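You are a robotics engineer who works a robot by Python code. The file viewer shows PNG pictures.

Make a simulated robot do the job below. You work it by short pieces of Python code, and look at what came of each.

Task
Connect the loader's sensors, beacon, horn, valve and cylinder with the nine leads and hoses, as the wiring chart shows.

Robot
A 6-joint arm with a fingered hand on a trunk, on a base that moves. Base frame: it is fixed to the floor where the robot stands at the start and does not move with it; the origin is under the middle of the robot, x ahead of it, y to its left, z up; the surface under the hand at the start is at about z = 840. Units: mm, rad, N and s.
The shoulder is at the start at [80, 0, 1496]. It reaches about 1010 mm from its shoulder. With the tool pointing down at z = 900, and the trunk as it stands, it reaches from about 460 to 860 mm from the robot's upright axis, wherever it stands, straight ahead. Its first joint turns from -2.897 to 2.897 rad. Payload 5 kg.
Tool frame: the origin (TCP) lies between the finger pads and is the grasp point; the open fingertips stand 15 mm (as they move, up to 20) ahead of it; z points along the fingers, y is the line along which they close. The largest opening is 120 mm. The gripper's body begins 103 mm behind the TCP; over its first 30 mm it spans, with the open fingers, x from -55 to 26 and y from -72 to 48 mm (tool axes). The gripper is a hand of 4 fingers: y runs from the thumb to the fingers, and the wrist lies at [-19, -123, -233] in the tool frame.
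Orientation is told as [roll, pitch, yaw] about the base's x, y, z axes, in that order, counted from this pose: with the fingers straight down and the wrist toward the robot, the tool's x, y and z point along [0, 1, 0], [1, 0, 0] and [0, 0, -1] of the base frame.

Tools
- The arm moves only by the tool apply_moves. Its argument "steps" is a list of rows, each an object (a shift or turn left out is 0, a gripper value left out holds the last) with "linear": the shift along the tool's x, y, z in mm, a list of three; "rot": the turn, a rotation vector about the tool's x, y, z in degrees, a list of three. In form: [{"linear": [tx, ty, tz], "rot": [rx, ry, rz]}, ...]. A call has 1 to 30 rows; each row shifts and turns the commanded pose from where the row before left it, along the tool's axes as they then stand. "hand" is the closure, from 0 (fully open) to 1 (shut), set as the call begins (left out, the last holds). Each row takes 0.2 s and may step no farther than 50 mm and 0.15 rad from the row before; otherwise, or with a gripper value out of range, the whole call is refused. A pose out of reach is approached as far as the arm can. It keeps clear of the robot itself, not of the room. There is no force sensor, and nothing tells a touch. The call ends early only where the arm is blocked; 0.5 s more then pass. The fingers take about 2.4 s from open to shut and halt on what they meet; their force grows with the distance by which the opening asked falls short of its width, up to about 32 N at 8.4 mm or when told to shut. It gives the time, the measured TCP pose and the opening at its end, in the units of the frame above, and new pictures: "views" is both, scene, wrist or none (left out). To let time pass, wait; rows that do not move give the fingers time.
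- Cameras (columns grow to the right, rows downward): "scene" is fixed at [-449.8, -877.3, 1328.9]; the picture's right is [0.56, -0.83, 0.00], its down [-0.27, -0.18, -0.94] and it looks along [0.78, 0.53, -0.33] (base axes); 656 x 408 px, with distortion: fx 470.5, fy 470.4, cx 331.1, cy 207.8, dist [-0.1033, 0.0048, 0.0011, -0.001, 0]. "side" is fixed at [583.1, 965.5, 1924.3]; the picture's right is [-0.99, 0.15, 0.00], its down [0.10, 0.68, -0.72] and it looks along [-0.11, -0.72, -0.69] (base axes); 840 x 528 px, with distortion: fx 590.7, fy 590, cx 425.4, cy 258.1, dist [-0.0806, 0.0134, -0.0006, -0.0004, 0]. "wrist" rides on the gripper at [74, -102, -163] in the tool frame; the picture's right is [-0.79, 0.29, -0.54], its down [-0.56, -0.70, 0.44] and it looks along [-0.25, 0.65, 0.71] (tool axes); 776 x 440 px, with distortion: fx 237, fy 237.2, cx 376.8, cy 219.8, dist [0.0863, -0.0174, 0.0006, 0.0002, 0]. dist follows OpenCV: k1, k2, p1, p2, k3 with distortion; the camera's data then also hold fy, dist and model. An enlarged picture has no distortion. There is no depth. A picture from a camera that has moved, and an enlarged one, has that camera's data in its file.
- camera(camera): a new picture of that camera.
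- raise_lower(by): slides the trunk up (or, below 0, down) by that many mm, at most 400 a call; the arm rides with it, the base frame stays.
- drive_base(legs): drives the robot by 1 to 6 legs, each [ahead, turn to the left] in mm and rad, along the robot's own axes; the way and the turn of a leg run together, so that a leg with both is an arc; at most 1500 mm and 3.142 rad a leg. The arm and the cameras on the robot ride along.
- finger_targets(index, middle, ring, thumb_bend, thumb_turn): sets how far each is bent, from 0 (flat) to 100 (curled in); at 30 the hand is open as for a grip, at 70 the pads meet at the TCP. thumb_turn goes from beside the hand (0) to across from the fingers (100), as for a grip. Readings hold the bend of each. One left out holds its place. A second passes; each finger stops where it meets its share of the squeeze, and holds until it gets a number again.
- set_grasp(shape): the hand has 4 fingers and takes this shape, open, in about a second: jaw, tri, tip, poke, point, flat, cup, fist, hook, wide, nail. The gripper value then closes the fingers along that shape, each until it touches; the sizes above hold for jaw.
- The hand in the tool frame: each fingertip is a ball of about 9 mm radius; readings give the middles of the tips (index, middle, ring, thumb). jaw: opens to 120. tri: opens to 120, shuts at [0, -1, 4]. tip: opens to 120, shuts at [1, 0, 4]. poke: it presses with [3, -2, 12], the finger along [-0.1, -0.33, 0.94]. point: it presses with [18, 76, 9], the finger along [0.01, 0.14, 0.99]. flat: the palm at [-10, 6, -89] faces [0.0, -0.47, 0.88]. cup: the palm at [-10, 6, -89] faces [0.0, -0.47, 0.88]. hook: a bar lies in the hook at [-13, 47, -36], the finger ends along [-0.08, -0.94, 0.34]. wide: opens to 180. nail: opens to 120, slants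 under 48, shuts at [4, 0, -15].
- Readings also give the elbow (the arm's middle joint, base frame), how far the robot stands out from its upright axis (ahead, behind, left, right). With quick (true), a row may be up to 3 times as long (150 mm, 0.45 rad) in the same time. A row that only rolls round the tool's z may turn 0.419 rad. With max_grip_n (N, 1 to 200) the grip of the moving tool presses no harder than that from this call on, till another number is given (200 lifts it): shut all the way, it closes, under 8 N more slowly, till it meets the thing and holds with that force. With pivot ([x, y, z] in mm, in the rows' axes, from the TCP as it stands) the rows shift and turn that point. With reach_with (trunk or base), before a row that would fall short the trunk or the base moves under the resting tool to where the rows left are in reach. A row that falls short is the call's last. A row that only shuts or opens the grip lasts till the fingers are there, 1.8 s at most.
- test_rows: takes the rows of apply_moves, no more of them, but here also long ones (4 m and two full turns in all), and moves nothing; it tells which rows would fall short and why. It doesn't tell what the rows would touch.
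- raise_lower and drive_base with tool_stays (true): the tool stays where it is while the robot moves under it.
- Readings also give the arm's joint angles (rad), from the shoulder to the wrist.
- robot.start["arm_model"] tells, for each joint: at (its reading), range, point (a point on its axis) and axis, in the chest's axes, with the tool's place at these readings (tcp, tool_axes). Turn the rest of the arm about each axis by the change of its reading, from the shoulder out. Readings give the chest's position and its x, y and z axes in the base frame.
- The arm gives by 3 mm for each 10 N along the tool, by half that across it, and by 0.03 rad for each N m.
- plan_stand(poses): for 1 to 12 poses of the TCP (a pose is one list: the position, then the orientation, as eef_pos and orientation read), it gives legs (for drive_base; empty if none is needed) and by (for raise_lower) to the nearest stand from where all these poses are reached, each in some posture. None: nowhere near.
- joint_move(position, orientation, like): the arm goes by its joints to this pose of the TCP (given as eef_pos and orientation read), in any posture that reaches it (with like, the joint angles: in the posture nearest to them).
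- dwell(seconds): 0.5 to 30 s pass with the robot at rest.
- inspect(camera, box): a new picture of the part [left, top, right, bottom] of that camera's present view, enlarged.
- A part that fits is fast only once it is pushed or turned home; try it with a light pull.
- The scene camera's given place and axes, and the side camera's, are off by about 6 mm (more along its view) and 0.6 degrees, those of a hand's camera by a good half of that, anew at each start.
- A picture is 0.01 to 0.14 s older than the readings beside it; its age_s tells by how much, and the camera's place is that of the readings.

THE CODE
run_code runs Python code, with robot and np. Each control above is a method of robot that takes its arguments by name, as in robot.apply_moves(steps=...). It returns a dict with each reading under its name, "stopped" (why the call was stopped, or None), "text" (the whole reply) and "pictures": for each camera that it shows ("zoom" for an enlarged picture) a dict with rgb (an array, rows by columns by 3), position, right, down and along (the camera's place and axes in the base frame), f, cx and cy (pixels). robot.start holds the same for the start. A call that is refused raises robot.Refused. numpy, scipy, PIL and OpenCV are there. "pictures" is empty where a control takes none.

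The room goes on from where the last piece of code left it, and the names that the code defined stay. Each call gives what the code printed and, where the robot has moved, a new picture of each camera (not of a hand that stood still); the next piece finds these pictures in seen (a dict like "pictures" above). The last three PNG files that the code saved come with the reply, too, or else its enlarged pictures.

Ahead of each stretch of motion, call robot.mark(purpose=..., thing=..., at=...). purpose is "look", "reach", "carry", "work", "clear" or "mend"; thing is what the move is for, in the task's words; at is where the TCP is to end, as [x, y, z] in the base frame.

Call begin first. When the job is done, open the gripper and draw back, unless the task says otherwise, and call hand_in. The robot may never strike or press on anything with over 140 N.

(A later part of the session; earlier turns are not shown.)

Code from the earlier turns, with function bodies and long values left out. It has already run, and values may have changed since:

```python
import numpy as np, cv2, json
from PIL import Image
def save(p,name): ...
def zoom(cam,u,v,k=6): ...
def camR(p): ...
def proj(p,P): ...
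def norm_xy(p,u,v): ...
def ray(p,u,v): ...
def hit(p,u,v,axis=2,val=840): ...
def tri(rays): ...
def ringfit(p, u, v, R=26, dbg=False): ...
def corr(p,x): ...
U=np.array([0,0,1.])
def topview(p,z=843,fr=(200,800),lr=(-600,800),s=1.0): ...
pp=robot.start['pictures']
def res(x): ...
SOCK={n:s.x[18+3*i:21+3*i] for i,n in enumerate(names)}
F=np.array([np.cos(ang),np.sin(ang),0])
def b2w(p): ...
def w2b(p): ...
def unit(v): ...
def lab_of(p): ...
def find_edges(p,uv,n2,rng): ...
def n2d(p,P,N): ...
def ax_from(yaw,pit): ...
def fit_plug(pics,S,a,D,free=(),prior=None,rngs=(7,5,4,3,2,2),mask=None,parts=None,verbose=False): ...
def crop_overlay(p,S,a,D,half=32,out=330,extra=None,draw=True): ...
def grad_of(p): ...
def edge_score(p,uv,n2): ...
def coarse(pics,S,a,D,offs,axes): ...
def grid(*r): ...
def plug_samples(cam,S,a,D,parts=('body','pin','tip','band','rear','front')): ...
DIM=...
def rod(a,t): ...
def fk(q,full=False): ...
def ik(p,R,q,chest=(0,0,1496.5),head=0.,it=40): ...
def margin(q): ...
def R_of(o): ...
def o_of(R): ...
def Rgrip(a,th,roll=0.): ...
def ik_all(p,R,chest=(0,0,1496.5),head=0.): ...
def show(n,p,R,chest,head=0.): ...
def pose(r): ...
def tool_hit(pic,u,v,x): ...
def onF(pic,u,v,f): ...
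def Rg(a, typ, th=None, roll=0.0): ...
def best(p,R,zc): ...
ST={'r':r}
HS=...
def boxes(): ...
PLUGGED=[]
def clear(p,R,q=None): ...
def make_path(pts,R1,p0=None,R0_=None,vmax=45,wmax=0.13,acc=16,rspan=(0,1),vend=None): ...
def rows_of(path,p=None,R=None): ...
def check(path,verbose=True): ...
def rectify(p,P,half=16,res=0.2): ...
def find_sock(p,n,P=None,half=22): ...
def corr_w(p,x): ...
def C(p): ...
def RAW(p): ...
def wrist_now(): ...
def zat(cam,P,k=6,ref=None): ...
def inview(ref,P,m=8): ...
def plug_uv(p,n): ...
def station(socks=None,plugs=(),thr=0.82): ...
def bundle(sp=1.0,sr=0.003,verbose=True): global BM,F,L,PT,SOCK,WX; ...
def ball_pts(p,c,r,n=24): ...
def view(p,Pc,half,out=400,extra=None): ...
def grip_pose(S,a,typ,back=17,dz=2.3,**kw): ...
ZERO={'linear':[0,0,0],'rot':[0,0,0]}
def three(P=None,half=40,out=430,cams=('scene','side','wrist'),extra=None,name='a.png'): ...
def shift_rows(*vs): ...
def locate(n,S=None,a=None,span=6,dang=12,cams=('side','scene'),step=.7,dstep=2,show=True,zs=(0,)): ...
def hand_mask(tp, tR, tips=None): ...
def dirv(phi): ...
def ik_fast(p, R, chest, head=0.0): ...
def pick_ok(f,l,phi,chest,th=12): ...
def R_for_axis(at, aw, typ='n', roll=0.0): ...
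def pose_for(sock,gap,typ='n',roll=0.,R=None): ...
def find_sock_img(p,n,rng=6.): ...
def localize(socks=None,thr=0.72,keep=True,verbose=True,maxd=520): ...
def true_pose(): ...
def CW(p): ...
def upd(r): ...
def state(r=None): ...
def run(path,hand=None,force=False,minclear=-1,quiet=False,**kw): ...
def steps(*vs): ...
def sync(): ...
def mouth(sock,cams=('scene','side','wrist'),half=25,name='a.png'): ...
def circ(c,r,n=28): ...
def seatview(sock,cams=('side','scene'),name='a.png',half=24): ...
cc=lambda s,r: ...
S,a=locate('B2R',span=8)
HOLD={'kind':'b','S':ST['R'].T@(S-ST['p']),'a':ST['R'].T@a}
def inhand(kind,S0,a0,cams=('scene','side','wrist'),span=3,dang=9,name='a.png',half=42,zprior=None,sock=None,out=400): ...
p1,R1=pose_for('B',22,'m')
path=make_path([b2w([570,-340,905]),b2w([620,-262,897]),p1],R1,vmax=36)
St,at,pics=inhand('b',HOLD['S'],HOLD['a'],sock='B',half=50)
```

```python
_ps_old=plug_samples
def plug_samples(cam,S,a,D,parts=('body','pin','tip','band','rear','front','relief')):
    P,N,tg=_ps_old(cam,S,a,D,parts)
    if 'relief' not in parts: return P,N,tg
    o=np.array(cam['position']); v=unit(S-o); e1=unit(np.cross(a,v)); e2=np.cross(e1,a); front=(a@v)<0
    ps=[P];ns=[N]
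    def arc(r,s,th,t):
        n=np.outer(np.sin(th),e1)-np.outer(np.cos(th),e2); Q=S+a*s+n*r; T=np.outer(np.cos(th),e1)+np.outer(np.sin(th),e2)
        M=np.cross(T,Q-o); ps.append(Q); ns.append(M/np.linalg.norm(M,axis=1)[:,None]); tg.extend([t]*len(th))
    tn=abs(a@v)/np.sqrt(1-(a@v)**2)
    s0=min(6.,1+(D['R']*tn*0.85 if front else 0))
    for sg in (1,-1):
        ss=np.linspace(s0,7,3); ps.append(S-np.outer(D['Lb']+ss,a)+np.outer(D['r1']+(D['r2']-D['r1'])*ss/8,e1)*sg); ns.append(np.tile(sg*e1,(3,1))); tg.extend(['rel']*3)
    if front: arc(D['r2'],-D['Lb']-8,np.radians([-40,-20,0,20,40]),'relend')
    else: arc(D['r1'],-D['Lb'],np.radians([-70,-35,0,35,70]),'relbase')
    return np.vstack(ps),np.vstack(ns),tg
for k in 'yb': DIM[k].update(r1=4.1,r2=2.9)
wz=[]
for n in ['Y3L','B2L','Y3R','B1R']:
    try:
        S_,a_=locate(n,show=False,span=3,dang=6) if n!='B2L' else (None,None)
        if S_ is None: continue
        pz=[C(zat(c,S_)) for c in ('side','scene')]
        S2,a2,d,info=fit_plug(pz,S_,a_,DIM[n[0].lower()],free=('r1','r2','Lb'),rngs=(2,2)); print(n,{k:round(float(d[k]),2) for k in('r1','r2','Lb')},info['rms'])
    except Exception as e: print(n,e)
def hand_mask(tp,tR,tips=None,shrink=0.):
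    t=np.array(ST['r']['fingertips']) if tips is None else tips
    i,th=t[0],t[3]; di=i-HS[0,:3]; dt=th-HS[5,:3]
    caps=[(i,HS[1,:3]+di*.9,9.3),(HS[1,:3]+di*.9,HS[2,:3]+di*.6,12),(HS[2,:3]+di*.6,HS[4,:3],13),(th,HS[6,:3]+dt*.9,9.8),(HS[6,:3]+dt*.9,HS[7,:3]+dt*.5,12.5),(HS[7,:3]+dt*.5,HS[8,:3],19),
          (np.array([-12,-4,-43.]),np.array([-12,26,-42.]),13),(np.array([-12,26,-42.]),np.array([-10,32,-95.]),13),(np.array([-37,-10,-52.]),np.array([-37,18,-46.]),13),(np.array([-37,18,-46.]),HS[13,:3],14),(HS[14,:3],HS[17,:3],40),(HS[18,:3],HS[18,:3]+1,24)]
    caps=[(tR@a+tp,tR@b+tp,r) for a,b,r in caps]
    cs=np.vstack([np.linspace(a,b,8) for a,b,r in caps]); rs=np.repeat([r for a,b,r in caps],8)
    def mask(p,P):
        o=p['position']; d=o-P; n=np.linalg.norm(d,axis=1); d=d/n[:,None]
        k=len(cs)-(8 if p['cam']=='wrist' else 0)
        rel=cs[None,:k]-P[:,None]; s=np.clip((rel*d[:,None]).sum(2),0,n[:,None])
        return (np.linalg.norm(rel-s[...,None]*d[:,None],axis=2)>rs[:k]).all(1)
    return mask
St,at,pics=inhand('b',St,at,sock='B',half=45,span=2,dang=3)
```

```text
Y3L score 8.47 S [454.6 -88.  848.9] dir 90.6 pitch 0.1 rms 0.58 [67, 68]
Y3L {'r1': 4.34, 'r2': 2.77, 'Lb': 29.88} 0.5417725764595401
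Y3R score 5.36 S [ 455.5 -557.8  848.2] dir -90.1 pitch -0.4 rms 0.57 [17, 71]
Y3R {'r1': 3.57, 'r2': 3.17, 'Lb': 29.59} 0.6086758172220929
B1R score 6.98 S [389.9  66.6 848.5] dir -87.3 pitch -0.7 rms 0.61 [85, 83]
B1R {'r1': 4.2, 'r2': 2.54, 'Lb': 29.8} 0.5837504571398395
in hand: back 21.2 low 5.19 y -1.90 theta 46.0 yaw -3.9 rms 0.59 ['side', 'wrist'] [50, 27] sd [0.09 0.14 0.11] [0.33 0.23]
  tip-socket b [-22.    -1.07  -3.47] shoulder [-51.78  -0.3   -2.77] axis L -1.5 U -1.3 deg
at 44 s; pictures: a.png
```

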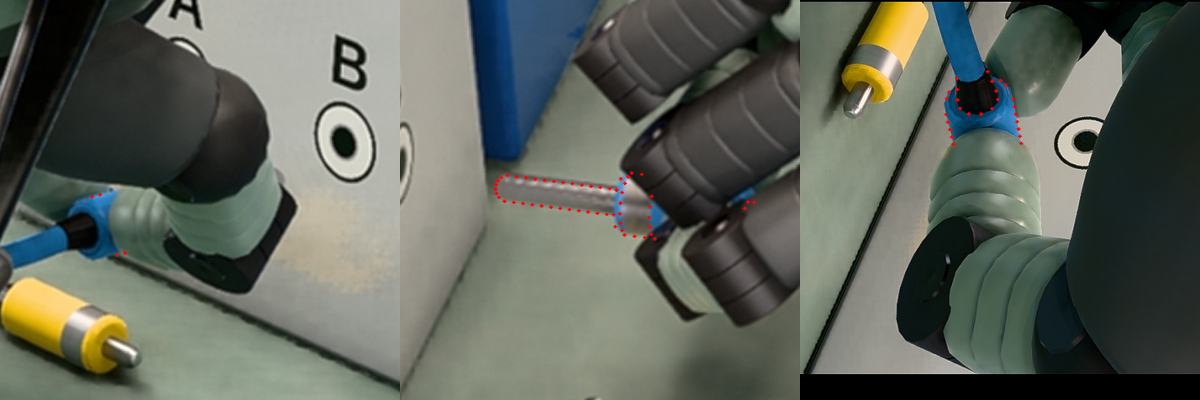

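```python
for k in 'yb': DIM[k].update(r1=4.2,r2=2.8)
HOLD['S'],HOLD['a']=St,at; sync()
p1,R1=pose_for('B',2.0,'m')
robot.mark(purpose='work',thing='blue hose plug into VALVE B',at=list(map(float,p1+F*32)))
r=run(make_path([p1-F*8,p1],R1,vmax=10,acc=6,rspan=(0.,0.6)))
Z_,ob=localize(thr=0.6)
St,at,pics=inhand('b',HOLD['S'],HOLD['a'],sock='B',half=45,span=2,dang=3)
```

```text
true-cmd [ 1.24  1.29 -0.37] [ 0.06 -0.18 -0.15]
4 rows; ik True margin 0.36 maxdq 0.04 clear [(31.6, 'valve', 'rDIP'), (48.9, 'table', 'itip'), (49.3, 'cyl', 'tIP')] qend [ 1.09  0.64  1.    0.98 -1.63 -2.57]
t 44.9 cmd b [ 684.1 -243.7  894.2] read-cmd [-1.2 -1.2 -1.8] [-0.18  0.18  0.  ] open 5.1 tips [4.0, 10.7, -13.7] [4.3, -15.7, -16.4] chest 1390.2 tilt [0.0001, -0.0003] stopped None
loc dev b [ 0.71 -0.07  1.45] [ 0.03 -0.03 -0.06] {'out3': (0.88, 0.4), 'P': (0.91, 0.3), 'A': (0.82, 0.5)} missed []
in hand: back 21.4 low 5.12 y -1.62 theta 44.0 yaw -3.3 rms 0.58 ['side', 'wrist'] [49, 26] sd [0.09 0.14 0.11] [0.31 0.23]
  tip-socket b [-1.35  0.19  1.05] shoulder [-31.13  -0.08   0.14] axis L 0.5 U 1.8 deg
at 45 s; pictures: scene, wrist, side, a.png
```

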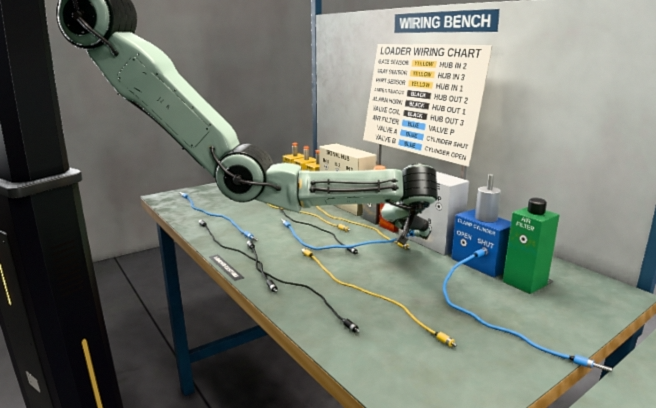

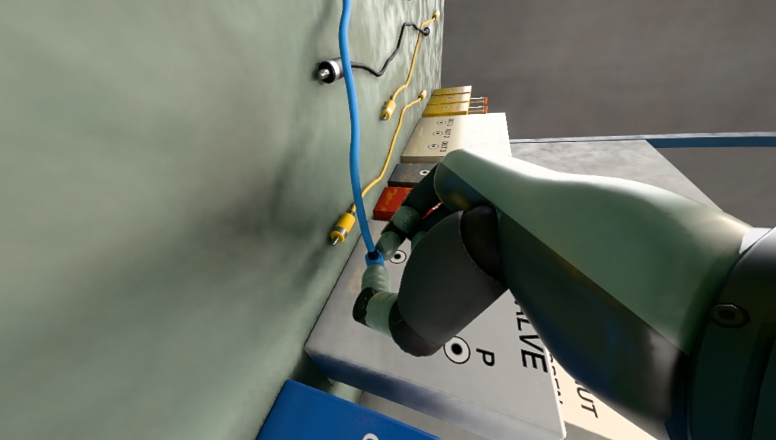

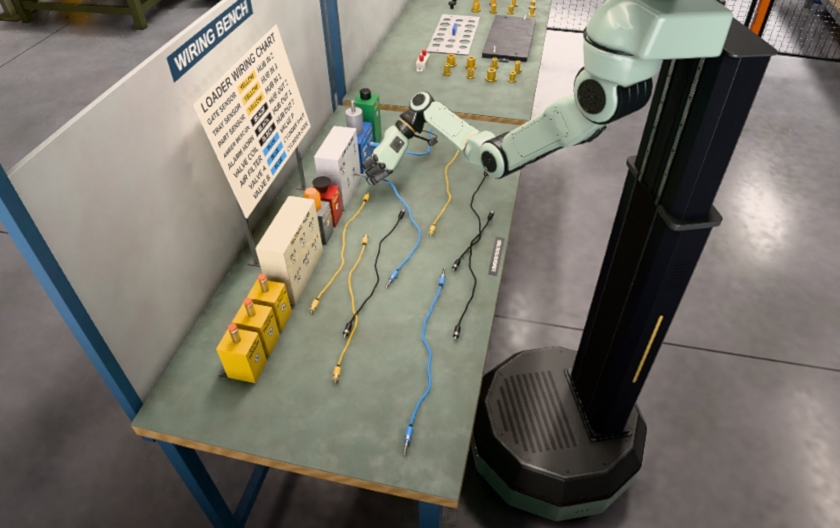

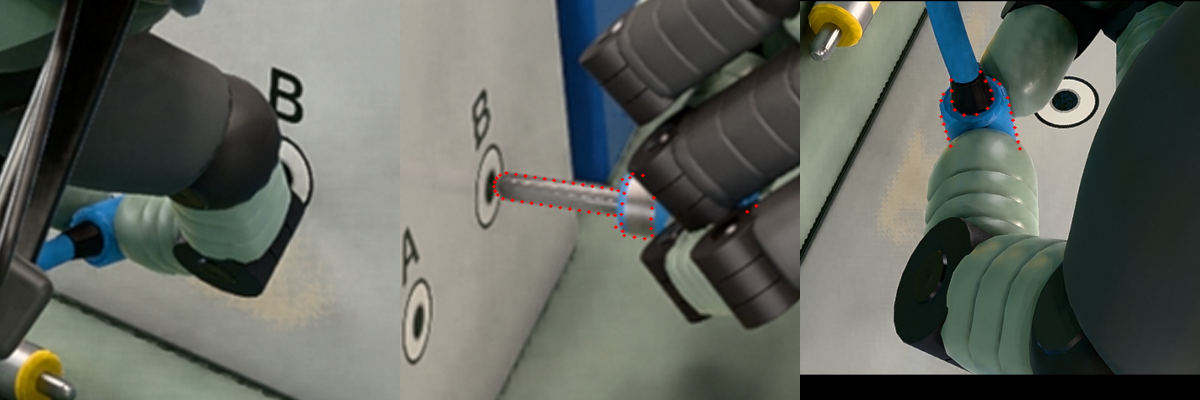

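```python
r=run(steps([2,-0.1,-0.7],[5,0,0],[7,0,0.2],[7,0,0.2],[6,0,0.2],[4,0,0],[3,0,0],[2,0,0]),minclear=-8)
seatview('B')
Z_,ob=localize(thr=0.6,keep=False); tp,tR=true_pose(); print('true-cmd',w2b(tp-ST['p']).round(2))
St,at,pics=inhand('b',St,at,sock='B',half=45,span=3,dang=3,name='b.png')
```

```text
8 rows; ik True margin 0.37 maxdq 0.04 clear [(-4.4, 'valve', 'rDIP'), (24.5, 'cyl', 'tIP'), (49.6, 'table', 'itip')] qend [ 1.05  0.75  0.79  0.98 -1.54 -2.63]
t 46.9 cmd b [ 720.1 -243.8  894.1] read-cmd [-6.  -0.6  1.9] [-0.03  0.37  0.12] open 6.8 tips [10.3, 12.5, -13.4] [3.1, -15.1, -18.1] chest 1390.0 tilt [-0.0015, 0.0007] stopped None
loc dev b [1.26 0.23 0.87] [-0.02 -0.03 -0.  ] {'in3': (0.72, 0.6), 'out3': (0.89, 0.1), 'beacon': (0.87, 0.6)} missed []
true-cmd [-5.4  -0.34  3.34]
in hand: back 20.3 low 4.51 y -0.68 theta 35.5 yaw 2.8 rms 0.67 ['side', 'wrist'] [19, 3] sd [0.49 2.03 1.63] [3.75 3.  ]
  tip-socket b [27.32  6.52 12.82] shoulder [-1.83  3.15  7.62] axis L 6.5 U 10.0 deg
at 47 s; pictures: scene, wrist, side, a.png, b.png
```

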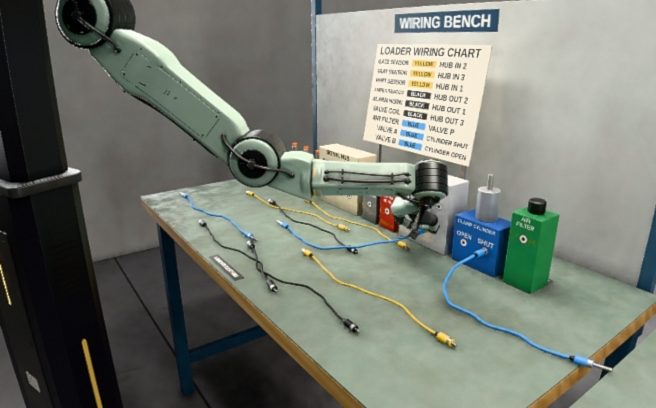

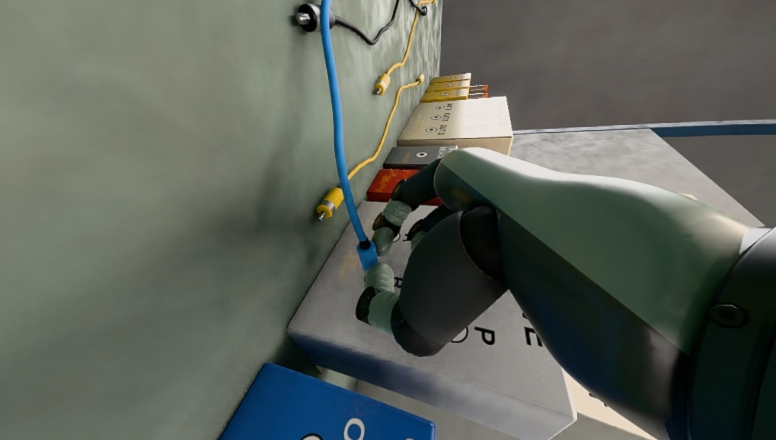

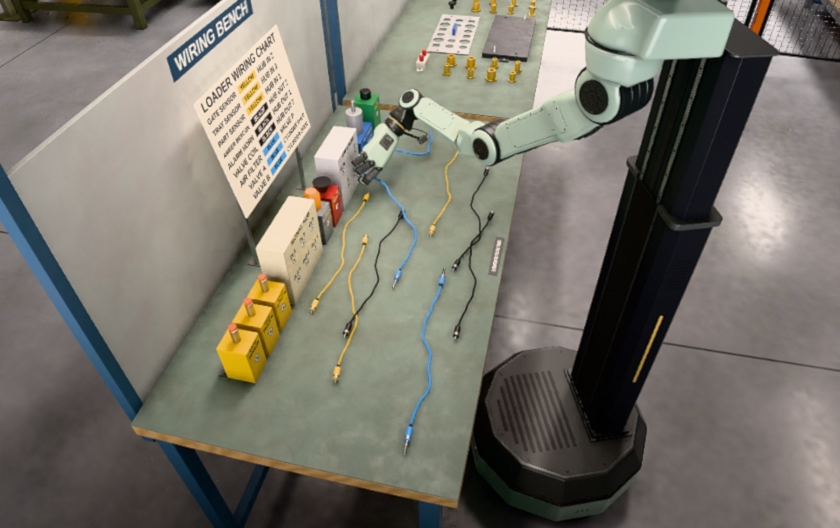

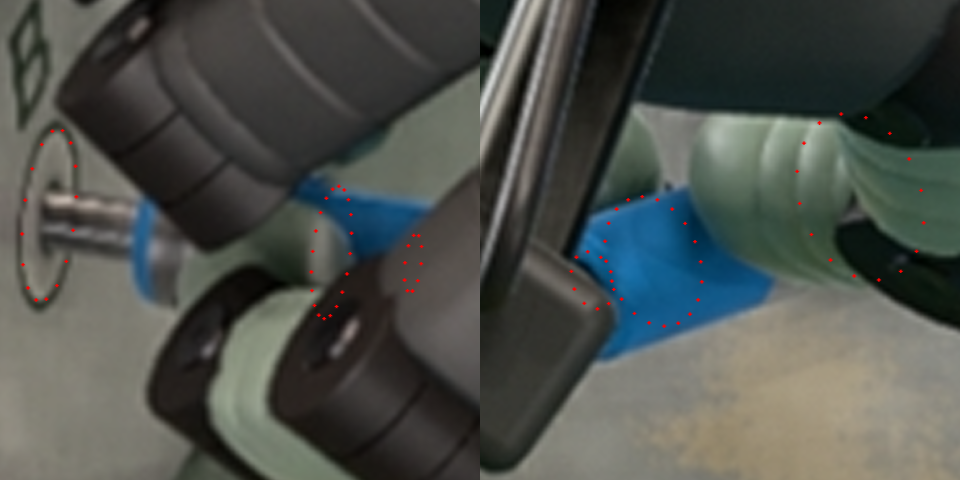

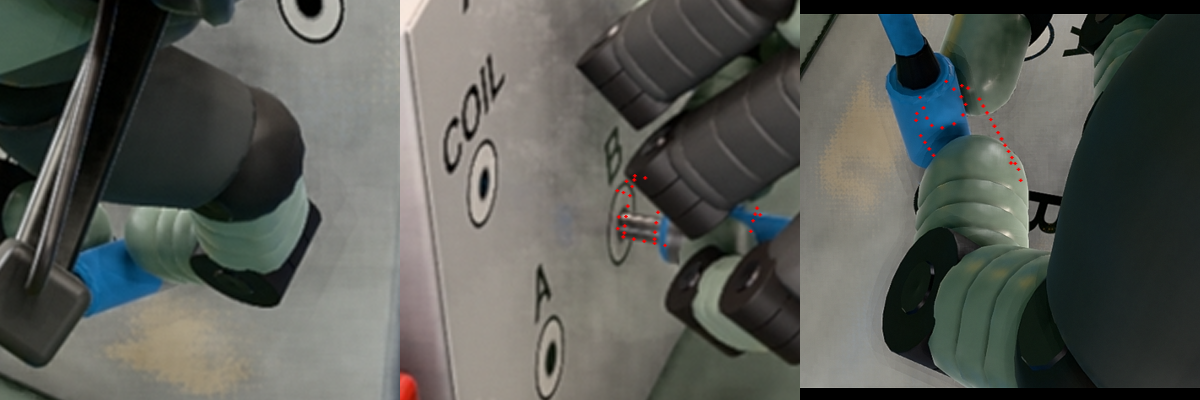

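```python
robot.mark(purpose='mend',thing='blue hose plug in VALVE B',at=list(map(float,ST['p']-F*16)))
Rm=Rg(F,'m',th=47)
tgt=SOCK['B']-F*(10+22.5)-U*0.5-Rm@np.array([4.2,-2.2,-15.6])
print(w2b(tgt-ST['p']))
p0=ST['p']
path=[(p0-F*4.5,ST['R']),(p0-F*5,ST['R']),(p0-F*6,ST['R'])]+make_path([tgt],Rm,p0=p0-F*6,vmax=8,acc=6)
r=run(path,hand=0.82,minclear=-8)
seatview('B')
Z_,ob=localize(thr=0.6); tp,tR=true_pose(); print('true-cmd',w2b(tp-ST['p']).round(2))
St,at,pics=inhand('b',tR.T@(SOCK['B']-F*10-tp),tR.T@F,sock='B',half=45,span=3,dang=3,name='b.png')
```

```text
[-15.23098967  -0.55098635  -5.34019708]
6 rows; ik True margin 0.37 maxdq 0.07 clear [(0.1, 'valve', 'rDIP'), (26.7, 'cyl', 'tIP'), (44.6, 'table', 'itip')] qend [ 1.07  0.65  0.94  0.99 -1.52 -2.57]
t 48.5 cmd b [ 704.9 -244.3  888.8] read-cmd [-1.4  1.1 -2. ] [0.06 0.25 0.44] open 22.3 tips [3.3, 20.4, -14.2] [3.0, -20.4, -16.5] chest 1390.0 tilt [0.0, -0.0003] stopped None
loc dev b [ 2.1  -0.14  0.51] [-0.03 -0.01 -0.06] {'in3': (0.87, 0.3), 'out3': (0.89, 0.1), 'beacon': (0.89, 0.5)} missed []
true-cmd [-0.96 -0.49 -0.76]
in hand: back 22.7 low -0.03 y -1.43 theta 45.7 yaw -0.5 rms 0.61 ['scene', 'side', 'wrist'] [15, 24, 36] sd [0.12 0.12 0.07] [0.28 0.18]
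  tip-socket b [19.09 -0.01 -0.15] shoulder [-10.7    0.12  -0.75] axis L -0.2 U 1.1 deg
at 49 s; pictures: scene, wrist, side, a.png, b.png
```

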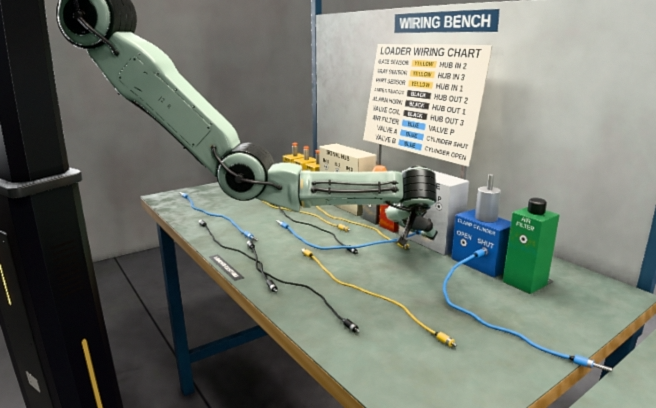

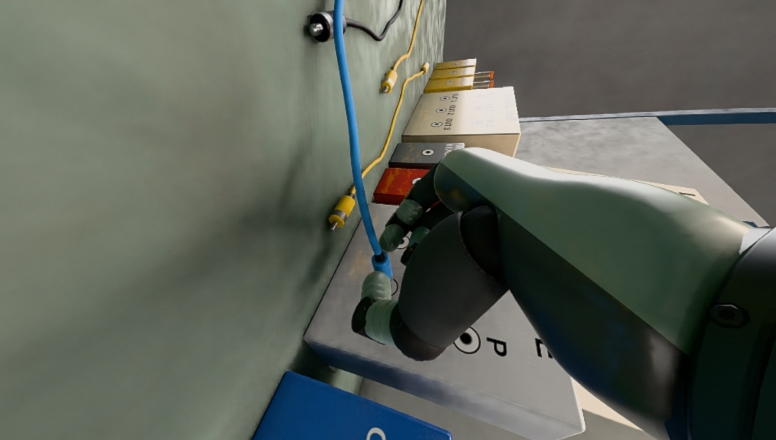

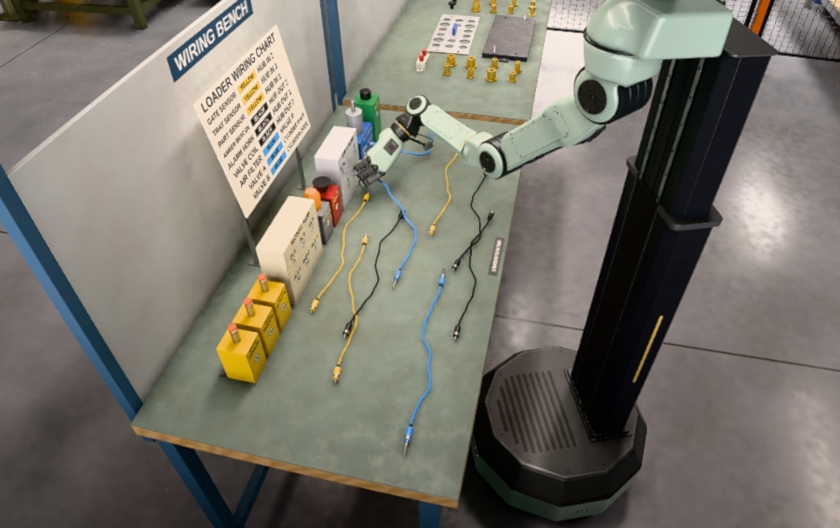

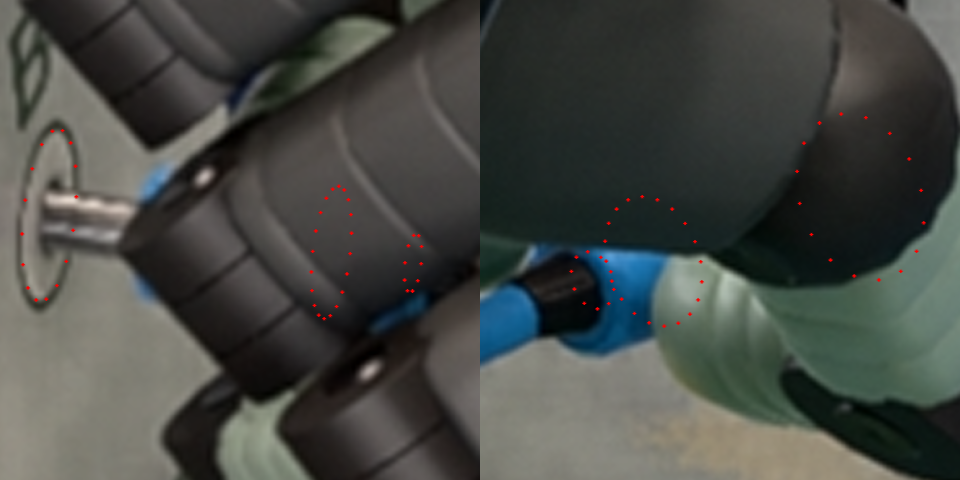

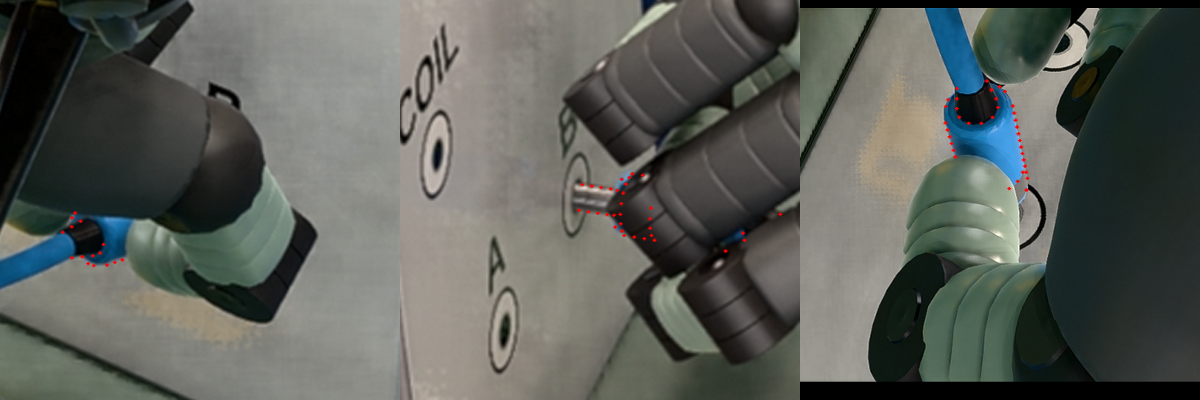

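```python
sync()
robot.mark(purpose='work',thing='blue hose plug into VALVE B',at=list(map(float,ST['p']+F*15)))
r=run(steps([-0.6,0.3,-0.7],[0,0,0],[0,0,0],[0,0,0]),hand=1.0,max_grip_n=30,minclear=-8,quiet=True)
r=run(steps([2,0,0.3],[3,0,0.2],[3,0,0],[3,0,0],[2.5,0,0],[2,0,0]),minclear=-9,quiet=True)
seatview('B')
Z_,ob=localize(thr=0.6,keep=False); tp,tR=true_pose(); print('true-cmd',w2b(tp-ST['p']).round(2))
St,at,pics=inhand('b',St,at,sock='B',half=45,span=3,dang=3,name='b.png')
```

```text
true-cmd [-0.96 -0.49 -0.76] [-0.02  0.12  0.26]
t 50.6 cmd b [ 703.3 -244.5  887.3] read-cmd [-0.1  1.2 -0.3] [0.07 0.07 0.24] open 6.9 tips [4.9, 11.3, -13.9] [2.0, -17.2, -17.8] chest 1389.9 tilt [0.0, -0.0001] stopped None
t 52.2 cmd b [ 718.8 -244.5  887.8] read-cmd [-3.5 -0.1  0.9] [0.07 0.07 0.24] open 7.2 tips [6.3, 11.6, -14.5] [2.9, -15.9, -18.6] chest 1390.9 tilt [-0.0008, 0.0003] stopped None
loc dev b [0.84 0.1  0.8 ] [-0.06 -0.    0.01] {'in2': (0.77, 0.0), 'in3': (0.83, 0.2), 'out2': (0.86, 0.2), 'out3': (0.89, 0.1), 'beacon': (0.89, 0.2), 'horn': (0.9, 0.5)} missed []
true-cmd [-2.85  0.91  1.07]
in hand: back 21.9 low -0.13 y -1.94 theta 45.4 yaw -2.7 rms 0.53 ['scene', 'side', 'wrist'] [14, 14, 30] sd [0.13 0.2  0.11] [0.47 0.26]
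  tip-socket b [30.26 -1.13  1.06] shoulder [0.49 0.02 0.32] axis L -2.2 U 1.4 deg
at 52 s; pictures: scene, wrist, side, a.png, b.png
```

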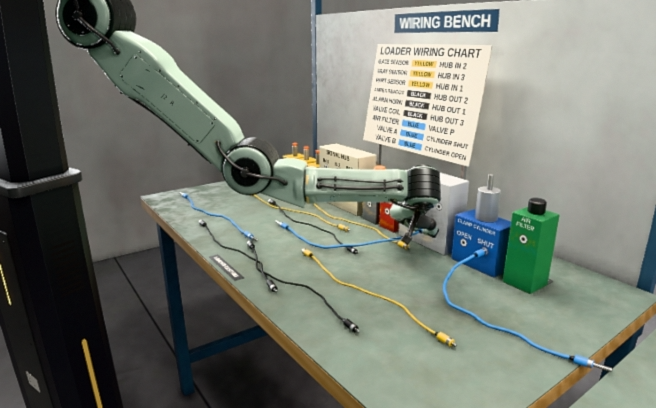

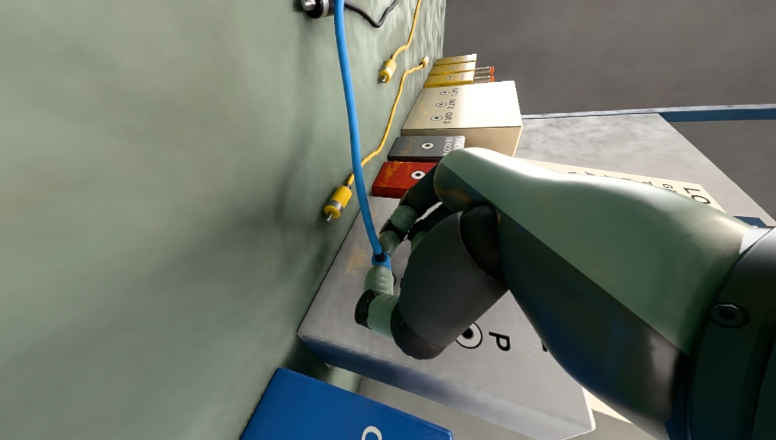

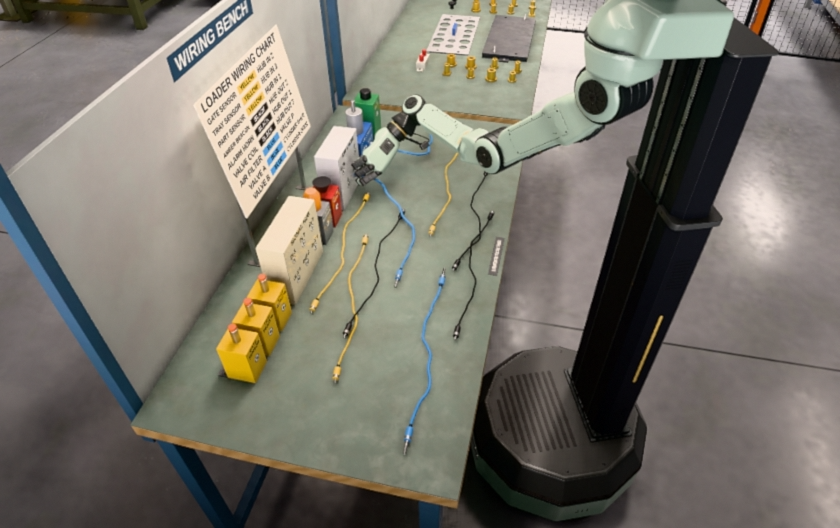

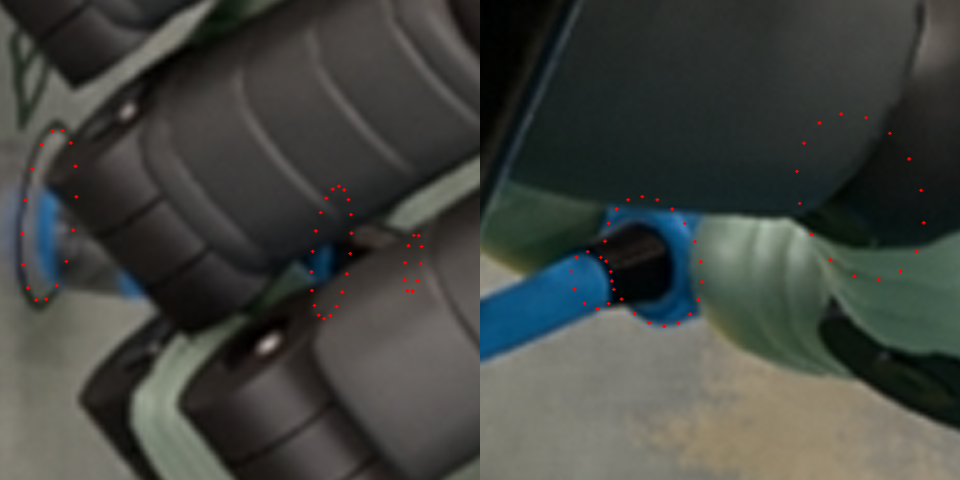

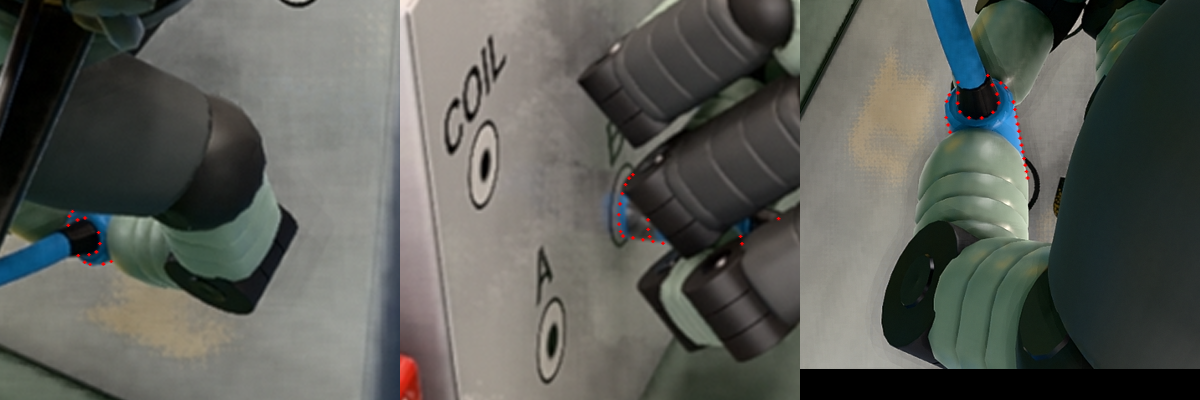

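```python
r=run(steps([-2.8,0,0],[-2.6,0,0]),minclear=-9,quiet=True)
seatview('B')
Z_,ob=localize(thr=0.6,keep=False); tp,tR=true_pose(); print('true-cmd',w2b(tp-ST['p']).round(2))
St,at,pics=inhand('b',St,at,sock='B',half=45,span=2,dang=3,name='b.png')
sd=C(pp['side']); P=hit(sd,398,281,2,849); print(w2b(P))
S,a=locate('B2L',S=P,a=dirv(80),span=12,dang=24,dstep=3)
```

```text
t 53.8 cmd b [ 713.4 -244.5  887.8] read-cmd [ 0.9 -0.5  1.4] [ 0.02  0.02 -0.1 ] open 6.0 tips [13.0, 9.1, -13.5] [4.0, -15.7, -17.6] chest 1390.0 tilt [0.0003, -0.0005] stopped None
loc dev b [1.48 0.47 1.3 ] [-0.03 -0.03 -0.02] {'in2': (0.76, 0.3), 'in3': (0.83, 0.2), 'out2': (0.87, 0.1), 'out3': (0.89, 0.2), 'beacon': (0.88, 0.5)} missed ['A']
true-cmd [ 1.19 -0.18  0.93]
in hand: back 22.1 low -0.35 y -2.43 theta 46.4 yaw 1.0 rms 0.62 ['scene', 'side', 'wrist'] [13, 25, 29] sd [0.11 0.2  0.11] [0.44 0.25]
  tip-socket b [29.17  0.31  0.22] shoulder [-0.63 -0.22  0.01] axis L 1.0 U 0.4 deg
[497.04765989 108.18406161 849.        ]
B2L score 7.38 S [499.1 100.1 848.8] dir 95.2 pitch 0.3 rms 0.75 [87, 86]
at 54 s; pictures: scene, wrist, side, a.png, b.png, loc.png
```

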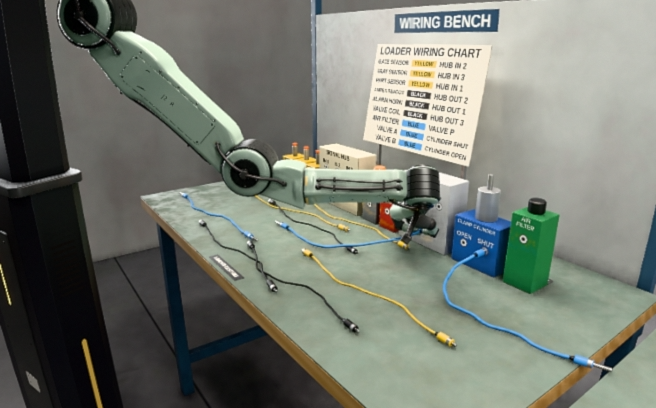

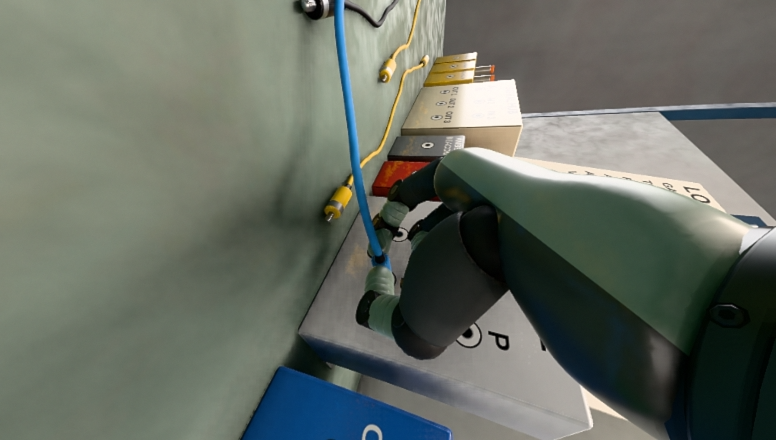

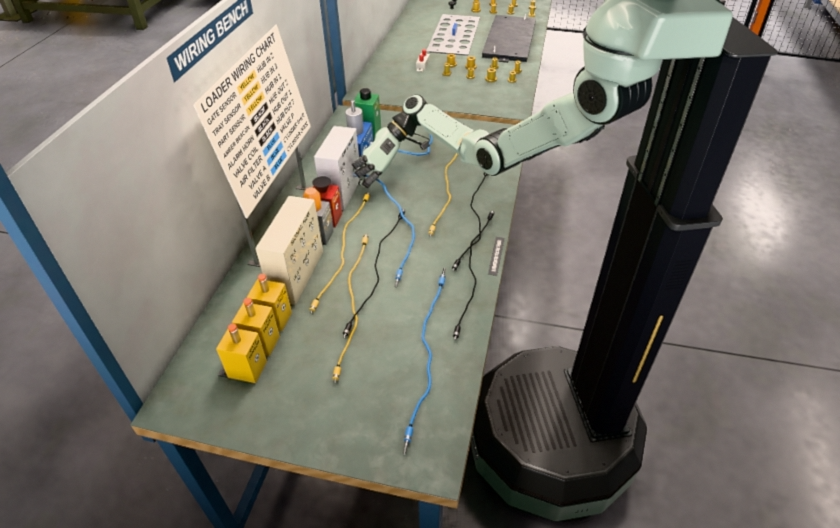

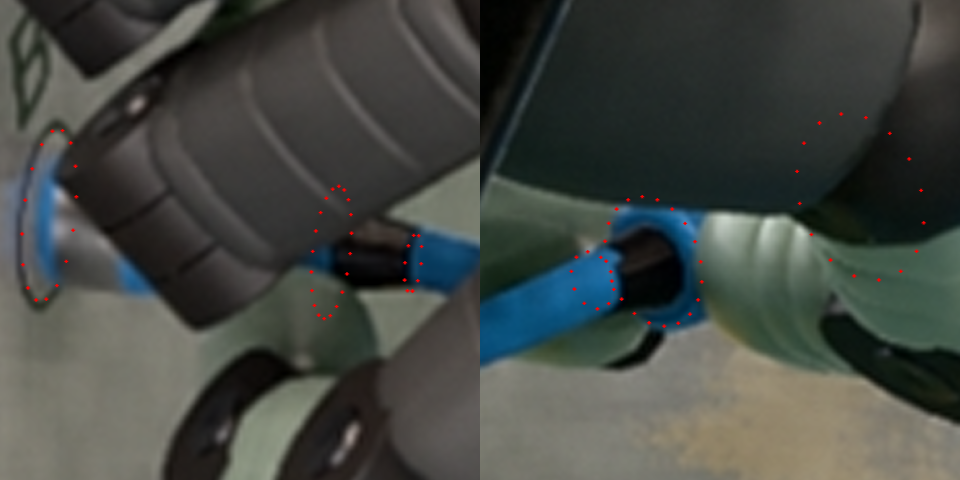

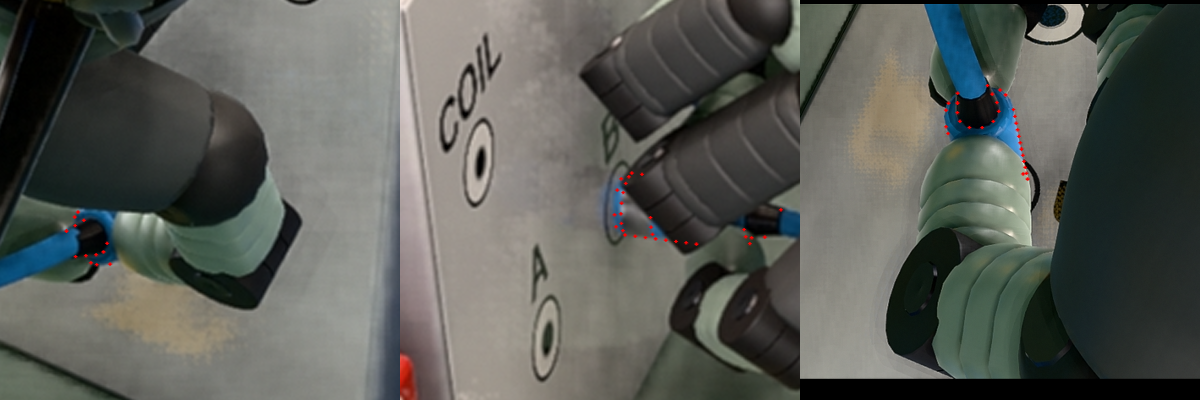

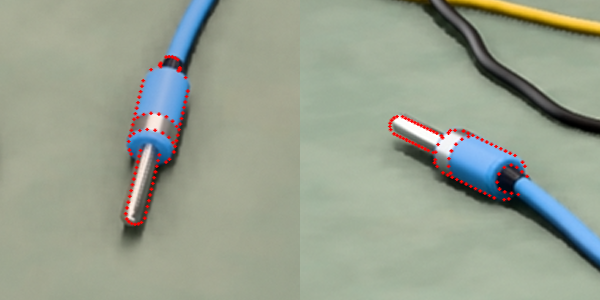

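```python
PLUGGED.append('B')
gp,gR=grip_pose(S,a,'n',back=19.5,dz=-1.0,th=14,roll=2.5)
robot.mark(purpose='clear',thing='blue hose plug in VALVE B',at=list(map(float,ST['p']-F*20+U*30)))
r=upd(robot.apply_moves(steps=[ZERO],hand=0.82)); state()
robot.mark(purpose='reach',thing='other plug of the second blue hose',at=list(map(float,gp)))
path=make_path([ST['p']+b2w([-16,0,24]),b2w([620,-170,950]),b2w([515,50,915]),gp+U*28,gp],gR,vmax=42,rspan=(0.1,0.85),vend=7)
r=run(path,hand=0.79,minclear=-5)
def at_pick(S,a,back,half=42):
    localize(thr=0.7); tp,tR=true_pose(); ft=np.array(ST['r']['fingertips'])[[0,3]]@tR.T+tp
    d=ft-S; n=np.cross(U,a)
    print('true-cmd',w2b(tp-ST['p']).round(2),'tips rel plug (back,left,up):',np.c_[-d@a,d@n,d[:,2]].round(1).tolist())
    return three(P=S-a*12+U*4,half=half,out=400)
pics=at_pick(S,a,19.5)
```

```text
t 56.2 cmd b [ 713.4 -244.5  887.8] read-cmd [ 1.6 -0.7  1. ] [ 0.02  0.02 -0.05] open 22.9 tips [4.0, 20.2, -15.6] [3.0, -21.3, -16.4] chest 1390.0 tilt [0.0001, -0.0002] stopped None
21 rows; ik True margin 0.34 maxdq 0.23 clear [(-4.6, 'table', 'tIP'), (5.2, 'plug_B', 'itip'), (9.3, 'valve', 'rPIP'), (32.9, 'cyl', 'tIP')] qend [ 0.48 -0.17  2.04  0.34 -1.23 -0.13]
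t 60.9 cmd b [503.2  80.8 831.8] read-cmd [1.2 1.9 1.9] [-0.22 -0.27  0.13] open 26.5 tips [4.4, 22.0, -14.9] [2.9, -23.2, -17.4] chest 1391.5 tilt [-0.0005, 0.0001] stopped None
loc dev b [ 1.11 -0.79  1.24] [ 0.01 -0.04 -0.02] {'part': (0.9, 0.1), 'in2': (0.94, 0.1), 'in3': (0.94, 0.1), 'out1': (0.91, 0.1), 'out2': (0.91, 0.1), 'out3': (0.91, 0.1)} missed []
true-cmd [ 0.9  -0.03  1.81] tips rel plug (back,left,up): [[19.0, -24.5, 1.3], [21.1, 20.8, 1.3]]
at 61 s; pictures: scene, wrist, side, a.png
```

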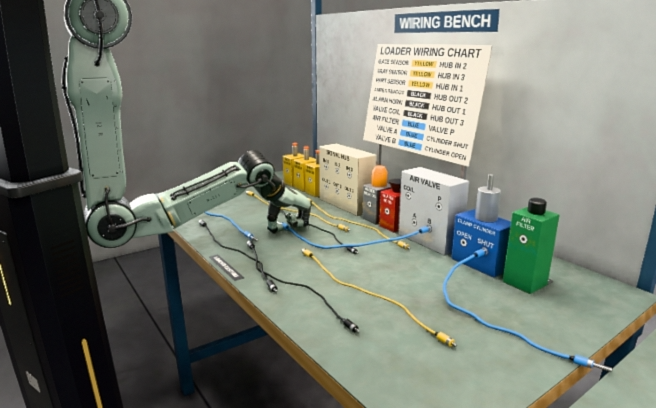

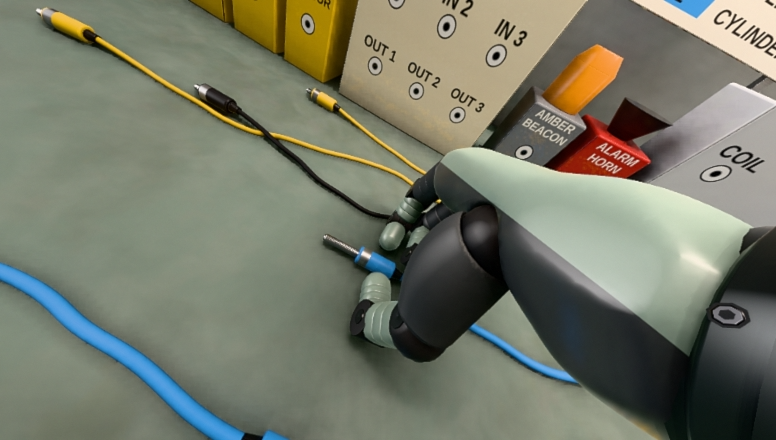

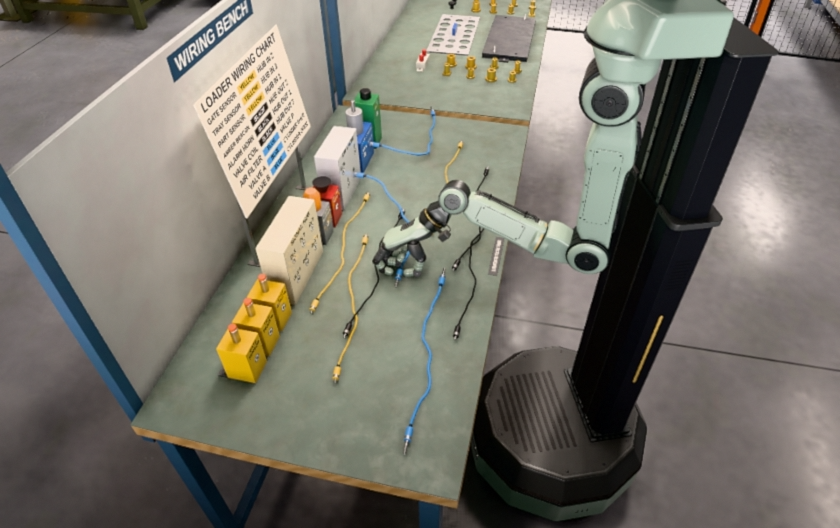

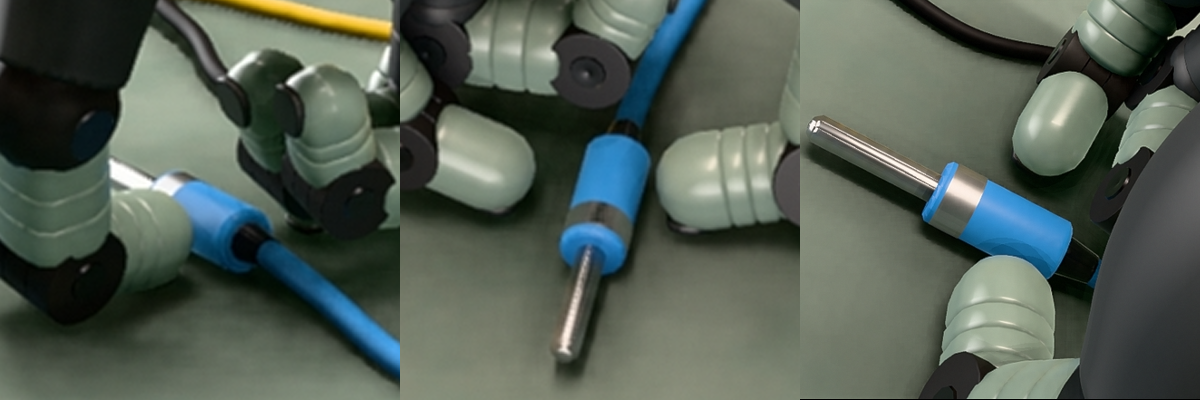

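```python
def grab(kind,S,a,force=14,lift=([0,0,6],[0,0,10],[0,0,14],[0,0,14],[0,0,8]),mark=None,**kw):
    tp,tR=true_pose()
    HOLD.update(kind=kind,S=tR.T@(S-tp),a=tR.T@a)
    r=upd(robot.apply_moves(steps=[ZERO]*5,hand=1.0,max_grip_n=force)); state()
    if r['opening']>11: print('NOT CLOSED'); three(P=S-a*12,out=400); return False
    if mark: robot.mark(**mark)
    run(steps(*lift),minclear=-8,quiet=True)
    localize(thr=0.7)
    St,at,pics=inhand(kind,HOLD['S'],HOLD['a'],span=4,dang=12,**kw); HOLD['S'],HOLD['a']=St,at
    return True
grab('b',S,a,mark=dict(purpose='carry',thing='blue hose plug to CYLINDER OPEN',at=list(map(float,SOCK['open']-F*20))))
```

```text
t 63.0 cmd b [503.2  80.8 831.8] read-cmd [0.7 1.9 1.5] [-0.22 -0.27  0.01] open 7.0 tips [4.8, 9.7, -15.1] [3.6, -16.2, -17.6] chest 1391.4 tilt [-0.0003, 0.0002] stopped None
t 64.5 cmd b [503.2  80.8 883.8] read-cmd [ 1.   0.5 -0.6] [0.27 0.   0.04] open 6.1 tips [5.7, 10.1, -14.0] [3.0, -16.2, -17.4] chest 1389.8 tilt [0.0001, 0.0] stopped None
loc dev b [ 0.17 -0.06  0.51] [ 0.04 -0.01  0.01] {'tray': (0.9, 0.1), 'part': (0.9, 0.1), 'in1': (0.94, 0.2), 'in2': (0.94, 0.1), 'in3': (0.94, 0.2), 'out1': (0.91, 0.1), 'out2': (0.91, 0.1), 'out3': (0.91, 0.1)} missed []
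in hand: back 20.0 low 0.99 y -3.11 theta 12.1 yaw -2.4 rms 0.57 ['scene', 'side', 'wrist'] [33, 65, 59] sd [0.04 0.04 0.07] [0.13 0.18]
at 64 s; pictures: scene, wrist, side, a.png
```

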